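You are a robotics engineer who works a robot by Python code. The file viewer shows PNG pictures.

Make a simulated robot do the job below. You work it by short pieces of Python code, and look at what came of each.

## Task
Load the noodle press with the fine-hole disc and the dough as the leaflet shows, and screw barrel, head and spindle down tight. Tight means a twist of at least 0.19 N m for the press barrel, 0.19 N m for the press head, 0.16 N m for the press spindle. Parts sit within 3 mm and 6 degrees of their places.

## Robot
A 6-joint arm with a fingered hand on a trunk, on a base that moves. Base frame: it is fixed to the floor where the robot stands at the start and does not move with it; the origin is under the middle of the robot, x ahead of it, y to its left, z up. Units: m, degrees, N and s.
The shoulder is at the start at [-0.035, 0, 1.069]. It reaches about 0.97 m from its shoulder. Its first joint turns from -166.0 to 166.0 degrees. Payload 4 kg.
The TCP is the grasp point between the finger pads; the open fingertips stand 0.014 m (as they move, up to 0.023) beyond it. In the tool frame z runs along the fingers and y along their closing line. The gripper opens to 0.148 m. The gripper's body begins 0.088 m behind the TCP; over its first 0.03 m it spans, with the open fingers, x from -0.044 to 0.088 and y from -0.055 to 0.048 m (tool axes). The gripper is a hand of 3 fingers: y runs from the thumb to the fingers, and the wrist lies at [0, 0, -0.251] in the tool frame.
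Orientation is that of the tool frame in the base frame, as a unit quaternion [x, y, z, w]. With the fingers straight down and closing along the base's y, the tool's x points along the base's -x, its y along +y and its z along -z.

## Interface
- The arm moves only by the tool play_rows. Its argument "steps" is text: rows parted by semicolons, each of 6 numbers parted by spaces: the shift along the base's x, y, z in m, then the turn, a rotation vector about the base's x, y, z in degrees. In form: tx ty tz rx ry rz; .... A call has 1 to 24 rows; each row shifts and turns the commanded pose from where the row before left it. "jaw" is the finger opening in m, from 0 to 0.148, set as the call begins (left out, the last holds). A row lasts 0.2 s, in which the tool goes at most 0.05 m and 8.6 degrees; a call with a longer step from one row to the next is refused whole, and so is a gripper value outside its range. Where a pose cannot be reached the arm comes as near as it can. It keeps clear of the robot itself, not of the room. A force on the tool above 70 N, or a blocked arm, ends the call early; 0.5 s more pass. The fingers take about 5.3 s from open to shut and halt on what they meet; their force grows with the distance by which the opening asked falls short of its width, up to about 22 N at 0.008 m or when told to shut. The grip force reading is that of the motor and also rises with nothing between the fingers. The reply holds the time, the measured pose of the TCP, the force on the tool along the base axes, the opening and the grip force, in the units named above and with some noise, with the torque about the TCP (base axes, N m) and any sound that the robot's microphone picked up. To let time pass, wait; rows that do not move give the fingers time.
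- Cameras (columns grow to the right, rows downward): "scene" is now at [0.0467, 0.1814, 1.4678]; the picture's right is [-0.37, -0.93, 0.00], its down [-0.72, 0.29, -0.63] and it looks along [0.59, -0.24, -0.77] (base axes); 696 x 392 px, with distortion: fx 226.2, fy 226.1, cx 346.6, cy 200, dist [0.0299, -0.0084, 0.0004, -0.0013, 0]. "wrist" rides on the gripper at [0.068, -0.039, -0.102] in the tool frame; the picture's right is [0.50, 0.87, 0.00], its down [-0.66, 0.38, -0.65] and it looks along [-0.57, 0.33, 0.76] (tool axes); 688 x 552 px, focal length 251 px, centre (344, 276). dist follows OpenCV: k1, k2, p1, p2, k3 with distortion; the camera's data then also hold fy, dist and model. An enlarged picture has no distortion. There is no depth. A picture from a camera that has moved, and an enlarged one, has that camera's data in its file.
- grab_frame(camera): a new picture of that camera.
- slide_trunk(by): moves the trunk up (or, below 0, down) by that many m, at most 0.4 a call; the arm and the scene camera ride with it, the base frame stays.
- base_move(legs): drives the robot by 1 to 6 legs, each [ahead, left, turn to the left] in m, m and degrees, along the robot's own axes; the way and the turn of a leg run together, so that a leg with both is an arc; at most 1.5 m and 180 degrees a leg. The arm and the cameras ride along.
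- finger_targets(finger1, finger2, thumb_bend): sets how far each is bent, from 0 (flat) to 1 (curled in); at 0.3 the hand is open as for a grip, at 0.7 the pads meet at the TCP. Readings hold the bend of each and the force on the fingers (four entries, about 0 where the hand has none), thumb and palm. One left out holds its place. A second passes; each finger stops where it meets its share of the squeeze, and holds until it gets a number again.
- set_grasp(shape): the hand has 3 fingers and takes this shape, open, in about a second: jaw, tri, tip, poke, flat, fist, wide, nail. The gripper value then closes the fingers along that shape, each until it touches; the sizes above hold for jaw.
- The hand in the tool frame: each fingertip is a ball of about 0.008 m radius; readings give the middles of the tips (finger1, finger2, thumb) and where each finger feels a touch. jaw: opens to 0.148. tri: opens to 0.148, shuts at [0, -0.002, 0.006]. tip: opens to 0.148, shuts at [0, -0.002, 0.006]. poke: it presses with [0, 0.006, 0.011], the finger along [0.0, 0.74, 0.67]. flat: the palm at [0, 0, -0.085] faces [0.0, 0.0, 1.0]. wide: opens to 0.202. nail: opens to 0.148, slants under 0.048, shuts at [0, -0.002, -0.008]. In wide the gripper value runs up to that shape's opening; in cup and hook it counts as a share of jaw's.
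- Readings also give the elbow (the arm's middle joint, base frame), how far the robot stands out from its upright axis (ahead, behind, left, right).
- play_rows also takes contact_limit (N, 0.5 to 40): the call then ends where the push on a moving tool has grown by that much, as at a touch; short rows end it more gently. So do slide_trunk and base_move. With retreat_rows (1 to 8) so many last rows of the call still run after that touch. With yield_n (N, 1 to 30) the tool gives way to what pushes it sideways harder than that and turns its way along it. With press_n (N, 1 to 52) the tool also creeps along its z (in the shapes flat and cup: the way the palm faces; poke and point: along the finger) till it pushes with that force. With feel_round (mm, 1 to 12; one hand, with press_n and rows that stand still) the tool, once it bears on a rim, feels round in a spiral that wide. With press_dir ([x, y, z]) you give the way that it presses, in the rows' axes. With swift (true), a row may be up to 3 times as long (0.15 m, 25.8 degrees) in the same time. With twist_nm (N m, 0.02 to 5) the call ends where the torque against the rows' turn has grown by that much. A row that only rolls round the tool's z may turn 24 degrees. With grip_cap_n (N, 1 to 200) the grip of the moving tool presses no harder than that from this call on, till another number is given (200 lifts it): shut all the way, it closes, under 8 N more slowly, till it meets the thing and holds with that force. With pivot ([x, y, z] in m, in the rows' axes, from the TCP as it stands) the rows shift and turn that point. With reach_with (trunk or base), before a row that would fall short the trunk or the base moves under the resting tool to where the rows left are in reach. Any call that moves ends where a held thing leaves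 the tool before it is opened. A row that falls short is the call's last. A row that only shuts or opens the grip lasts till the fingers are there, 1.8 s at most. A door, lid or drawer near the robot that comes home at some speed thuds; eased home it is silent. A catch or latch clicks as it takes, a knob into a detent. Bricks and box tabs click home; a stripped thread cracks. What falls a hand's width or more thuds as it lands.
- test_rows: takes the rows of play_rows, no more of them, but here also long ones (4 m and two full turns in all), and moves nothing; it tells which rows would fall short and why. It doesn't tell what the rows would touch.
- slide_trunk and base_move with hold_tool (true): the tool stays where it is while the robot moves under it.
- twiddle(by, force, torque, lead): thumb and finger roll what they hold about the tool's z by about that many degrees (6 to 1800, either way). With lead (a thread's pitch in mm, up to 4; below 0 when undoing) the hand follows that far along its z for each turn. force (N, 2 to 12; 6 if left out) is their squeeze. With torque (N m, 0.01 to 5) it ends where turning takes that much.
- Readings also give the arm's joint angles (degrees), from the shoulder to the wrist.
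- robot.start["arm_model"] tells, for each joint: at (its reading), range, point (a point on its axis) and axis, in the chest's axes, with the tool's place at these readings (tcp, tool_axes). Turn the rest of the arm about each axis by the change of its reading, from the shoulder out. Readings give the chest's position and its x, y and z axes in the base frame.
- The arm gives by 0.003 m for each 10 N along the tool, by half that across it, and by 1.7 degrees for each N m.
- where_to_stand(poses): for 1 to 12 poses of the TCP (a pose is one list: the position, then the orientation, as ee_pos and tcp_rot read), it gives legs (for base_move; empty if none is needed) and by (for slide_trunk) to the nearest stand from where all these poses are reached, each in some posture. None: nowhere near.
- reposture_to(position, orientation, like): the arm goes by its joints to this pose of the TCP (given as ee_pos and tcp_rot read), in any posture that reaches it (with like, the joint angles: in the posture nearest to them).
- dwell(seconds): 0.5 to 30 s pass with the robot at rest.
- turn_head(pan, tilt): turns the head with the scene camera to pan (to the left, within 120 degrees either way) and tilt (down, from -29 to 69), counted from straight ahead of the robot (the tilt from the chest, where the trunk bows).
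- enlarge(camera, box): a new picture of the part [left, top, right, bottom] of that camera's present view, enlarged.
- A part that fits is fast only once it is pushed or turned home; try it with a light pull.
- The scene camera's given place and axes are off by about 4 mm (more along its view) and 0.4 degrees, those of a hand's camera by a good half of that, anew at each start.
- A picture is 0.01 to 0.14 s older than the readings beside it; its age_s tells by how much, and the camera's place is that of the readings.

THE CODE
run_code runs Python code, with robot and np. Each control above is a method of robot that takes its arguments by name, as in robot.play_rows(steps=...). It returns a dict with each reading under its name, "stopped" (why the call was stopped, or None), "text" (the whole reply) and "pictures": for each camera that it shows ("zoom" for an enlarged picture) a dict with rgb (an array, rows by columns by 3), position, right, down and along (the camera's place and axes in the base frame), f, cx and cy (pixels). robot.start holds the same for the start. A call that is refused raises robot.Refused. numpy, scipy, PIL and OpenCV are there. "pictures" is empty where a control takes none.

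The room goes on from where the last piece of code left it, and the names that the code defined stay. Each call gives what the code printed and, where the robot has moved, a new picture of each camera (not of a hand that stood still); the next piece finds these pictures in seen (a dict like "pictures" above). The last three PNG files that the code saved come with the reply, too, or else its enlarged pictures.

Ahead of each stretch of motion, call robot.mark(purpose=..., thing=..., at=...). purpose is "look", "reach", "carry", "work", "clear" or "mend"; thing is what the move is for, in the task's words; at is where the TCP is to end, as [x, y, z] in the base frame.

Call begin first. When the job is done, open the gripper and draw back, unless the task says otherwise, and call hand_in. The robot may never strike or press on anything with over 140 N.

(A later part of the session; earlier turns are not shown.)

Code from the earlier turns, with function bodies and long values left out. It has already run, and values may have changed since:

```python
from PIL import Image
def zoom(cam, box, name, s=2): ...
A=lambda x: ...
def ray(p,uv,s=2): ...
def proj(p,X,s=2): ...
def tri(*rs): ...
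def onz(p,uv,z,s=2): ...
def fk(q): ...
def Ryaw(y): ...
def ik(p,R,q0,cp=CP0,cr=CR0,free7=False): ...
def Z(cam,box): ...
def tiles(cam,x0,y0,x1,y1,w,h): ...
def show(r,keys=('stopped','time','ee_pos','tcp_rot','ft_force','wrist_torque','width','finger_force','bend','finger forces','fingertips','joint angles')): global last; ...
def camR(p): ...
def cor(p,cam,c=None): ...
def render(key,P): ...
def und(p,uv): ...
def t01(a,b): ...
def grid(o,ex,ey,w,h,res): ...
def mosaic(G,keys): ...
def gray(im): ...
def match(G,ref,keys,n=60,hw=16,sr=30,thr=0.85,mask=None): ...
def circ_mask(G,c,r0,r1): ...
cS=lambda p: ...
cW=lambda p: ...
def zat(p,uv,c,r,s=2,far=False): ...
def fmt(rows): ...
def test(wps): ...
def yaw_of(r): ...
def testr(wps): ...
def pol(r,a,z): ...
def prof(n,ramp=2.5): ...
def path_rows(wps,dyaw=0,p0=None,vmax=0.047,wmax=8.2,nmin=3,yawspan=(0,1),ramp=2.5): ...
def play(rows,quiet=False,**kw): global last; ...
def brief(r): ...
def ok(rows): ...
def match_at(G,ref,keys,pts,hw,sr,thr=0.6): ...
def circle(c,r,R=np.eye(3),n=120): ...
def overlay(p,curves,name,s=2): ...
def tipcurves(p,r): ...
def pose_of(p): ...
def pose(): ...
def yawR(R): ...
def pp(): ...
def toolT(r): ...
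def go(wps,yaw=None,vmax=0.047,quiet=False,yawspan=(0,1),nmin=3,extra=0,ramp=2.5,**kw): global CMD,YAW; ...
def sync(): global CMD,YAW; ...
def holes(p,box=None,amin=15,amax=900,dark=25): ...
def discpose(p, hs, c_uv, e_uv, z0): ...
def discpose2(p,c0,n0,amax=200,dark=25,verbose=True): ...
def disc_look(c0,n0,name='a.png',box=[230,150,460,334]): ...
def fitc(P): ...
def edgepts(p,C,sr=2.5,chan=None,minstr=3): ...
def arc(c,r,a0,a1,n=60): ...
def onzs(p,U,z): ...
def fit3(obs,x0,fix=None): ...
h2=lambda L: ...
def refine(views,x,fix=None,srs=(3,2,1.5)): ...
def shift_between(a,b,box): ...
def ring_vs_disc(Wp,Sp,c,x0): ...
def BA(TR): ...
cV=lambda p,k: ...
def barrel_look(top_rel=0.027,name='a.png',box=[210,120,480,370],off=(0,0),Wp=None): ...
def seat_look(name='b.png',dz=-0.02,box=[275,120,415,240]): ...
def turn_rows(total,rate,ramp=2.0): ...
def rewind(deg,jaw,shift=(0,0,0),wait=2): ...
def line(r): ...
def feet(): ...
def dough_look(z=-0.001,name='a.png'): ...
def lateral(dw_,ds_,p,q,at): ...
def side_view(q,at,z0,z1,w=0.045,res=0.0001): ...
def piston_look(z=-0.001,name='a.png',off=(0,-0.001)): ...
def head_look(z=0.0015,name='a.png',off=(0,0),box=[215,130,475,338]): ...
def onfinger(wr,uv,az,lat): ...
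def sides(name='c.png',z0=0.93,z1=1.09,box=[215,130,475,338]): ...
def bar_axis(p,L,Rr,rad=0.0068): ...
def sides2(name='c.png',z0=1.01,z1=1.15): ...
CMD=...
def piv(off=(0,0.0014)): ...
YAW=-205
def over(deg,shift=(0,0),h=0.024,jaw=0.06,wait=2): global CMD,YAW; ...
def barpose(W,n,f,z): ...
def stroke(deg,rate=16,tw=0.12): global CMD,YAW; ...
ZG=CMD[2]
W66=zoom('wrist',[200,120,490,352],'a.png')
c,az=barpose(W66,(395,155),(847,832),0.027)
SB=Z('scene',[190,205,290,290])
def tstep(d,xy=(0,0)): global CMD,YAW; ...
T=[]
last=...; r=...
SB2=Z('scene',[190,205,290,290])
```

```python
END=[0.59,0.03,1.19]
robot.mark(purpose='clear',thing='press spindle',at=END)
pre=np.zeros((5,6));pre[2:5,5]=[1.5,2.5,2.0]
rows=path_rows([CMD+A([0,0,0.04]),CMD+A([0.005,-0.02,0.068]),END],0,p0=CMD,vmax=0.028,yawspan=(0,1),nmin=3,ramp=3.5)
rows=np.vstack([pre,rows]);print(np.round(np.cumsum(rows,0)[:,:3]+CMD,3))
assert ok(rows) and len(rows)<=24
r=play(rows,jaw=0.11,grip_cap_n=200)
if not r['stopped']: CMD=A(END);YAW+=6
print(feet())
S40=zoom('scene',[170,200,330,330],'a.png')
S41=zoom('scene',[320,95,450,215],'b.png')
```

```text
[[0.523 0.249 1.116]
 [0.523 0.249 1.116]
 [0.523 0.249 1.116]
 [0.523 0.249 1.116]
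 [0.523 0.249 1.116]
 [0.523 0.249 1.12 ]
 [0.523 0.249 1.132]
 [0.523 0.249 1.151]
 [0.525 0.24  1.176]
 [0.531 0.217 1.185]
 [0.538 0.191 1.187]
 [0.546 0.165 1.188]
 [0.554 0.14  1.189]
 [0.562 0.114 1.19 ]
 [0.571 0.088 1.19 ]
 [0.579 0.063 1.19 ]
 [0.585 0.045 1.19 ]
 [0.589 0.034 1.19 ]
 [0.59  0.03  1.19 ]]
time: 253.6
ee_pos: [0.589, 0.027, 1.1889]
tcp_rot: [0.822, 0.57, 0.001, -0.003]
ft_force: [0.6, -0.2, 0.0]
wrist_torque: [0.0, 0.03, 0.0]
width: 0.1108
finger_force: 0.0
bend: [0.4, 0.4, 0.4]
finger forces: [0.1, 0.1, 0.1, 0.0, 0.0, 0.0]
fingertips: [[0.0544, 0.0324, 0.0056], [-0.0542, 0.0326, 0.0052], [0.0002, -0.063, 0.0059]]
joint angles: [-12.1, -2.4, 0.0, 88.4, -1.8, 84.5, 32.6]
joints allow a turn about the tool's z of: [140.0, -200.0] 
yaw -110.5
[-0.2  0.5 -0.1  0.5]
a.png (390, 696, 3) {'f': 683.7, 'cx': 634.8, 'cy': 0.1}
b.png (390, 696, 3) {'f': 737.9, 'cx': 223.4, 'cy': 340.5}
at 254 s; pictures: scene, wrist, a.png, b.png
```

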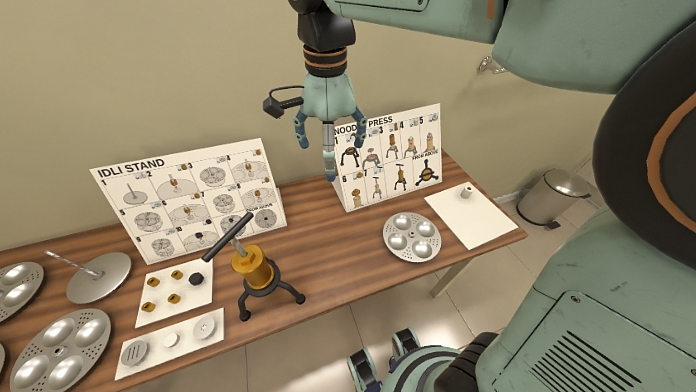

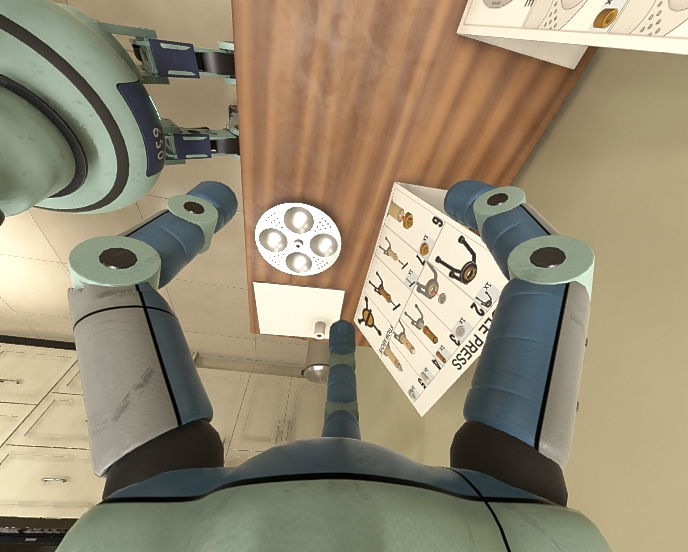

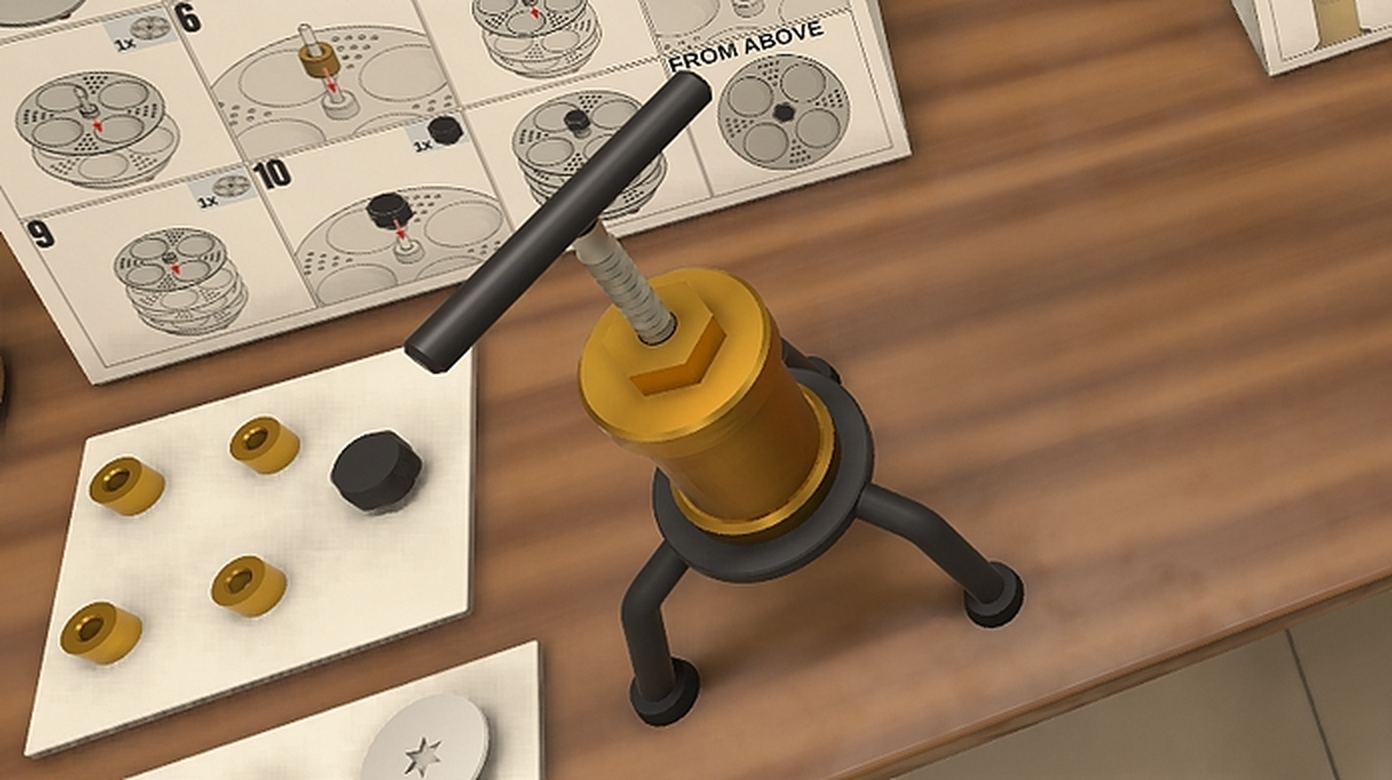

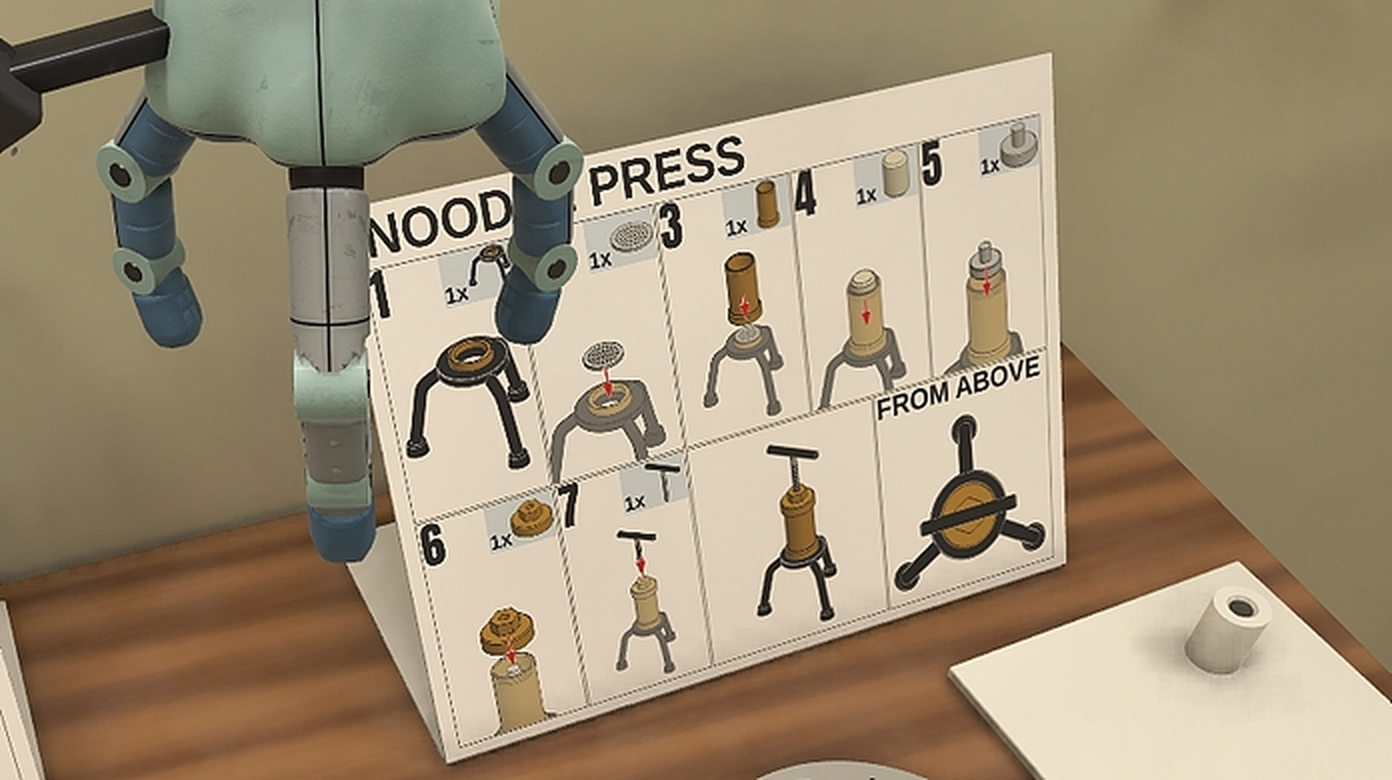

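```python
SB3=Z('scene',[190,205,290,290])
print('bar end',shift_between(SB2,SB3,(172,244,222,268)),'head',shift_between(SB2,SB3,(335,245,420,290)),'knob',shift_between(SB2,SB3,(110,295,195,375)))
Image.fromarray(np.vstack([SB2['rgb'],SB3['rgb']])).resize((1392,1560),Image.LANCZOS).save('b.png')
zoom('scene',[0,130,460,390],'a.png');
```

```text
bar end [1.0596 1.1342] head [-2.5877 -5.5345] knob [0.1429 0.2164]
a.png (390, 696, 3) {'f': 344.4, 'cx': 520.1, 'cy': 105.7}
at 254 s; pictures: b.png, a.png
```

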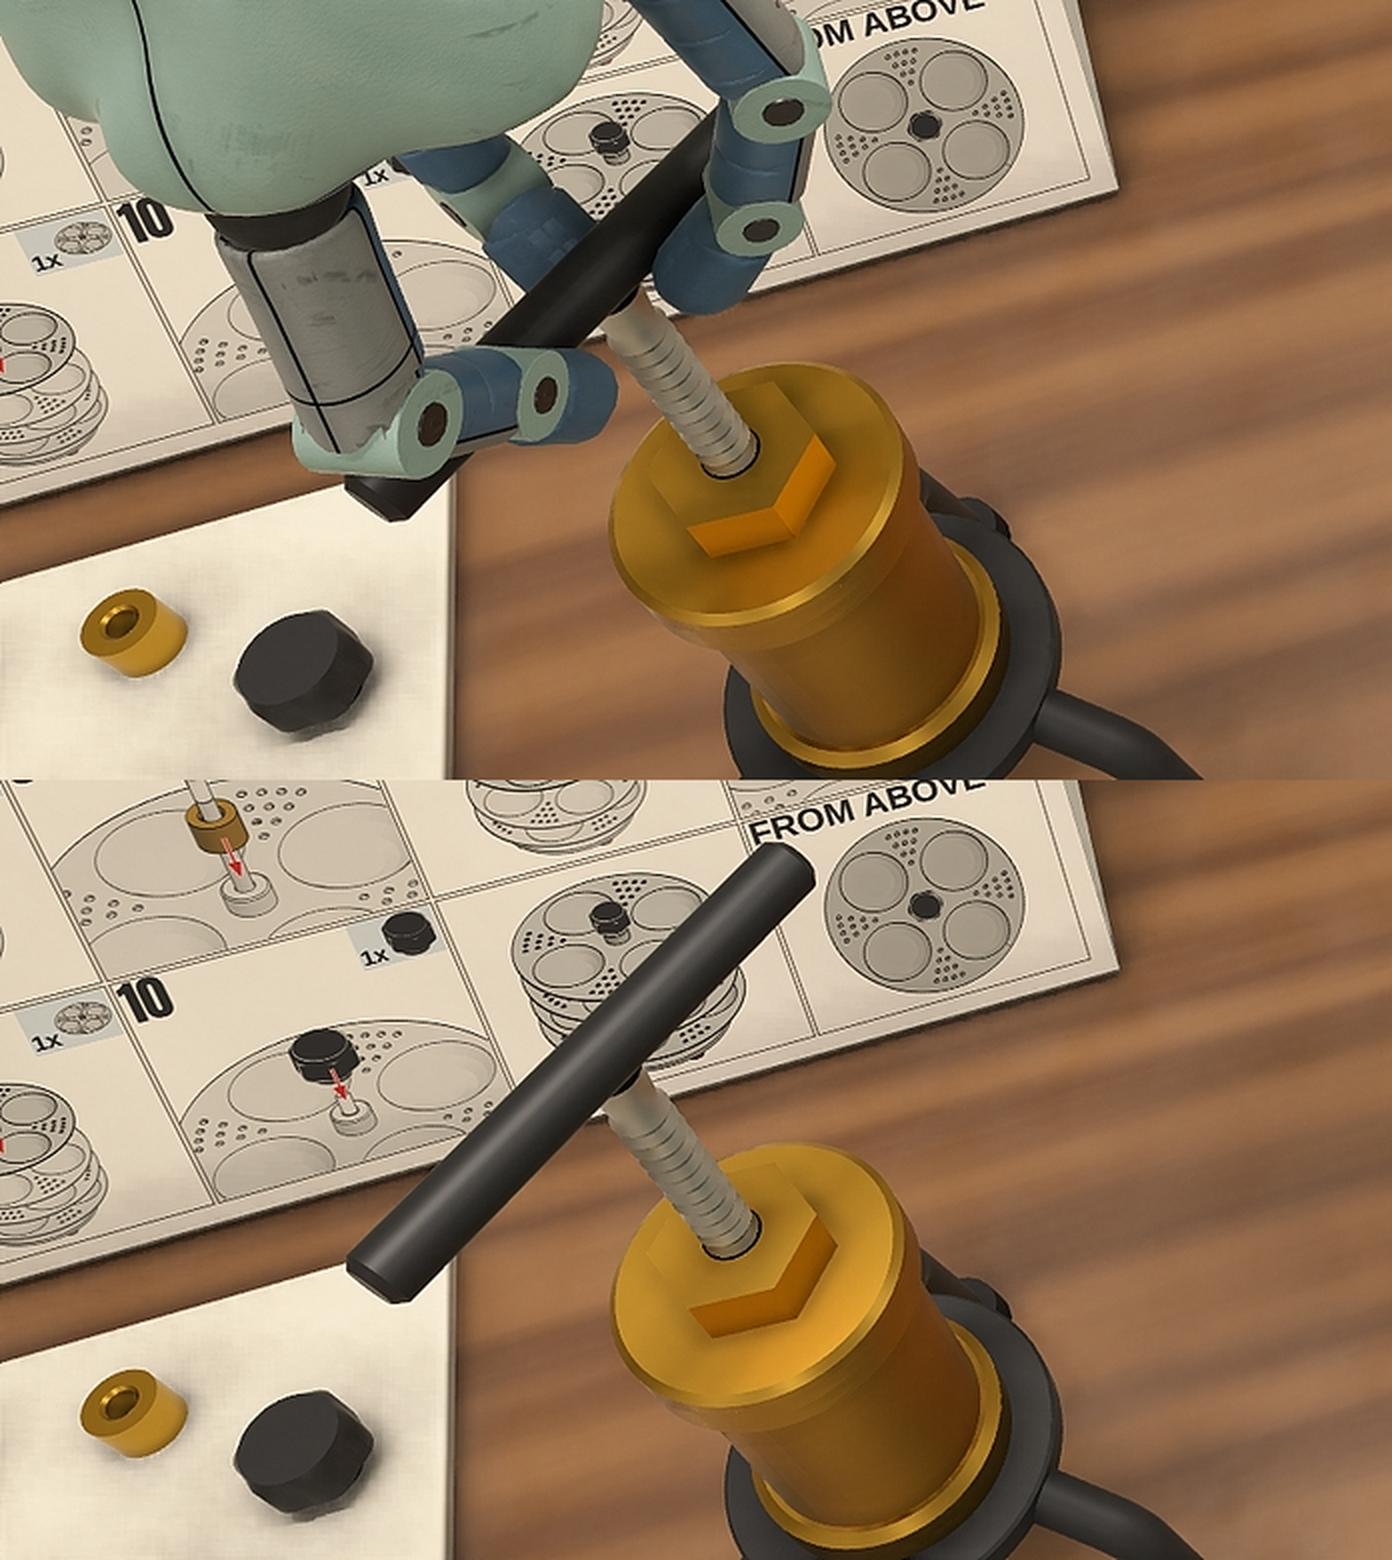

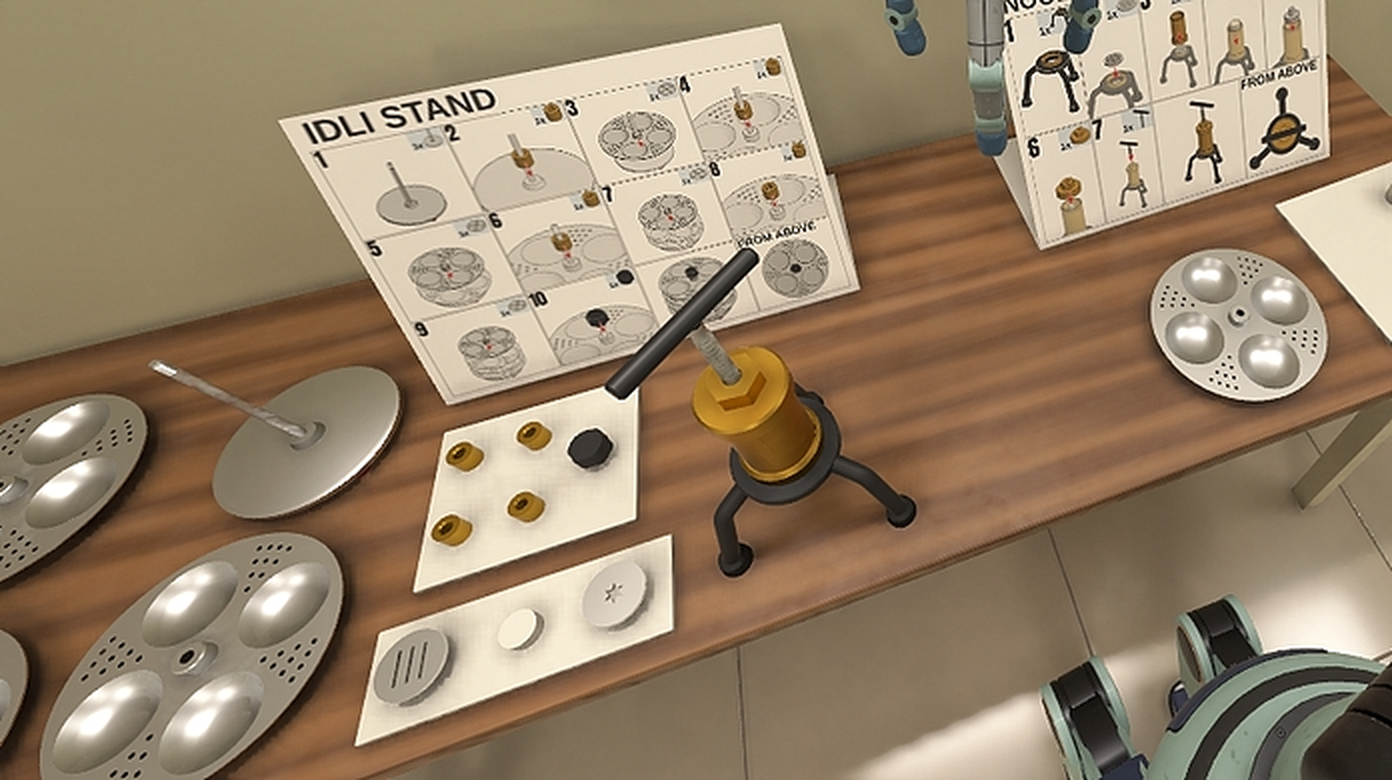

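Request:
hand_in()

```text
Handed in.
```

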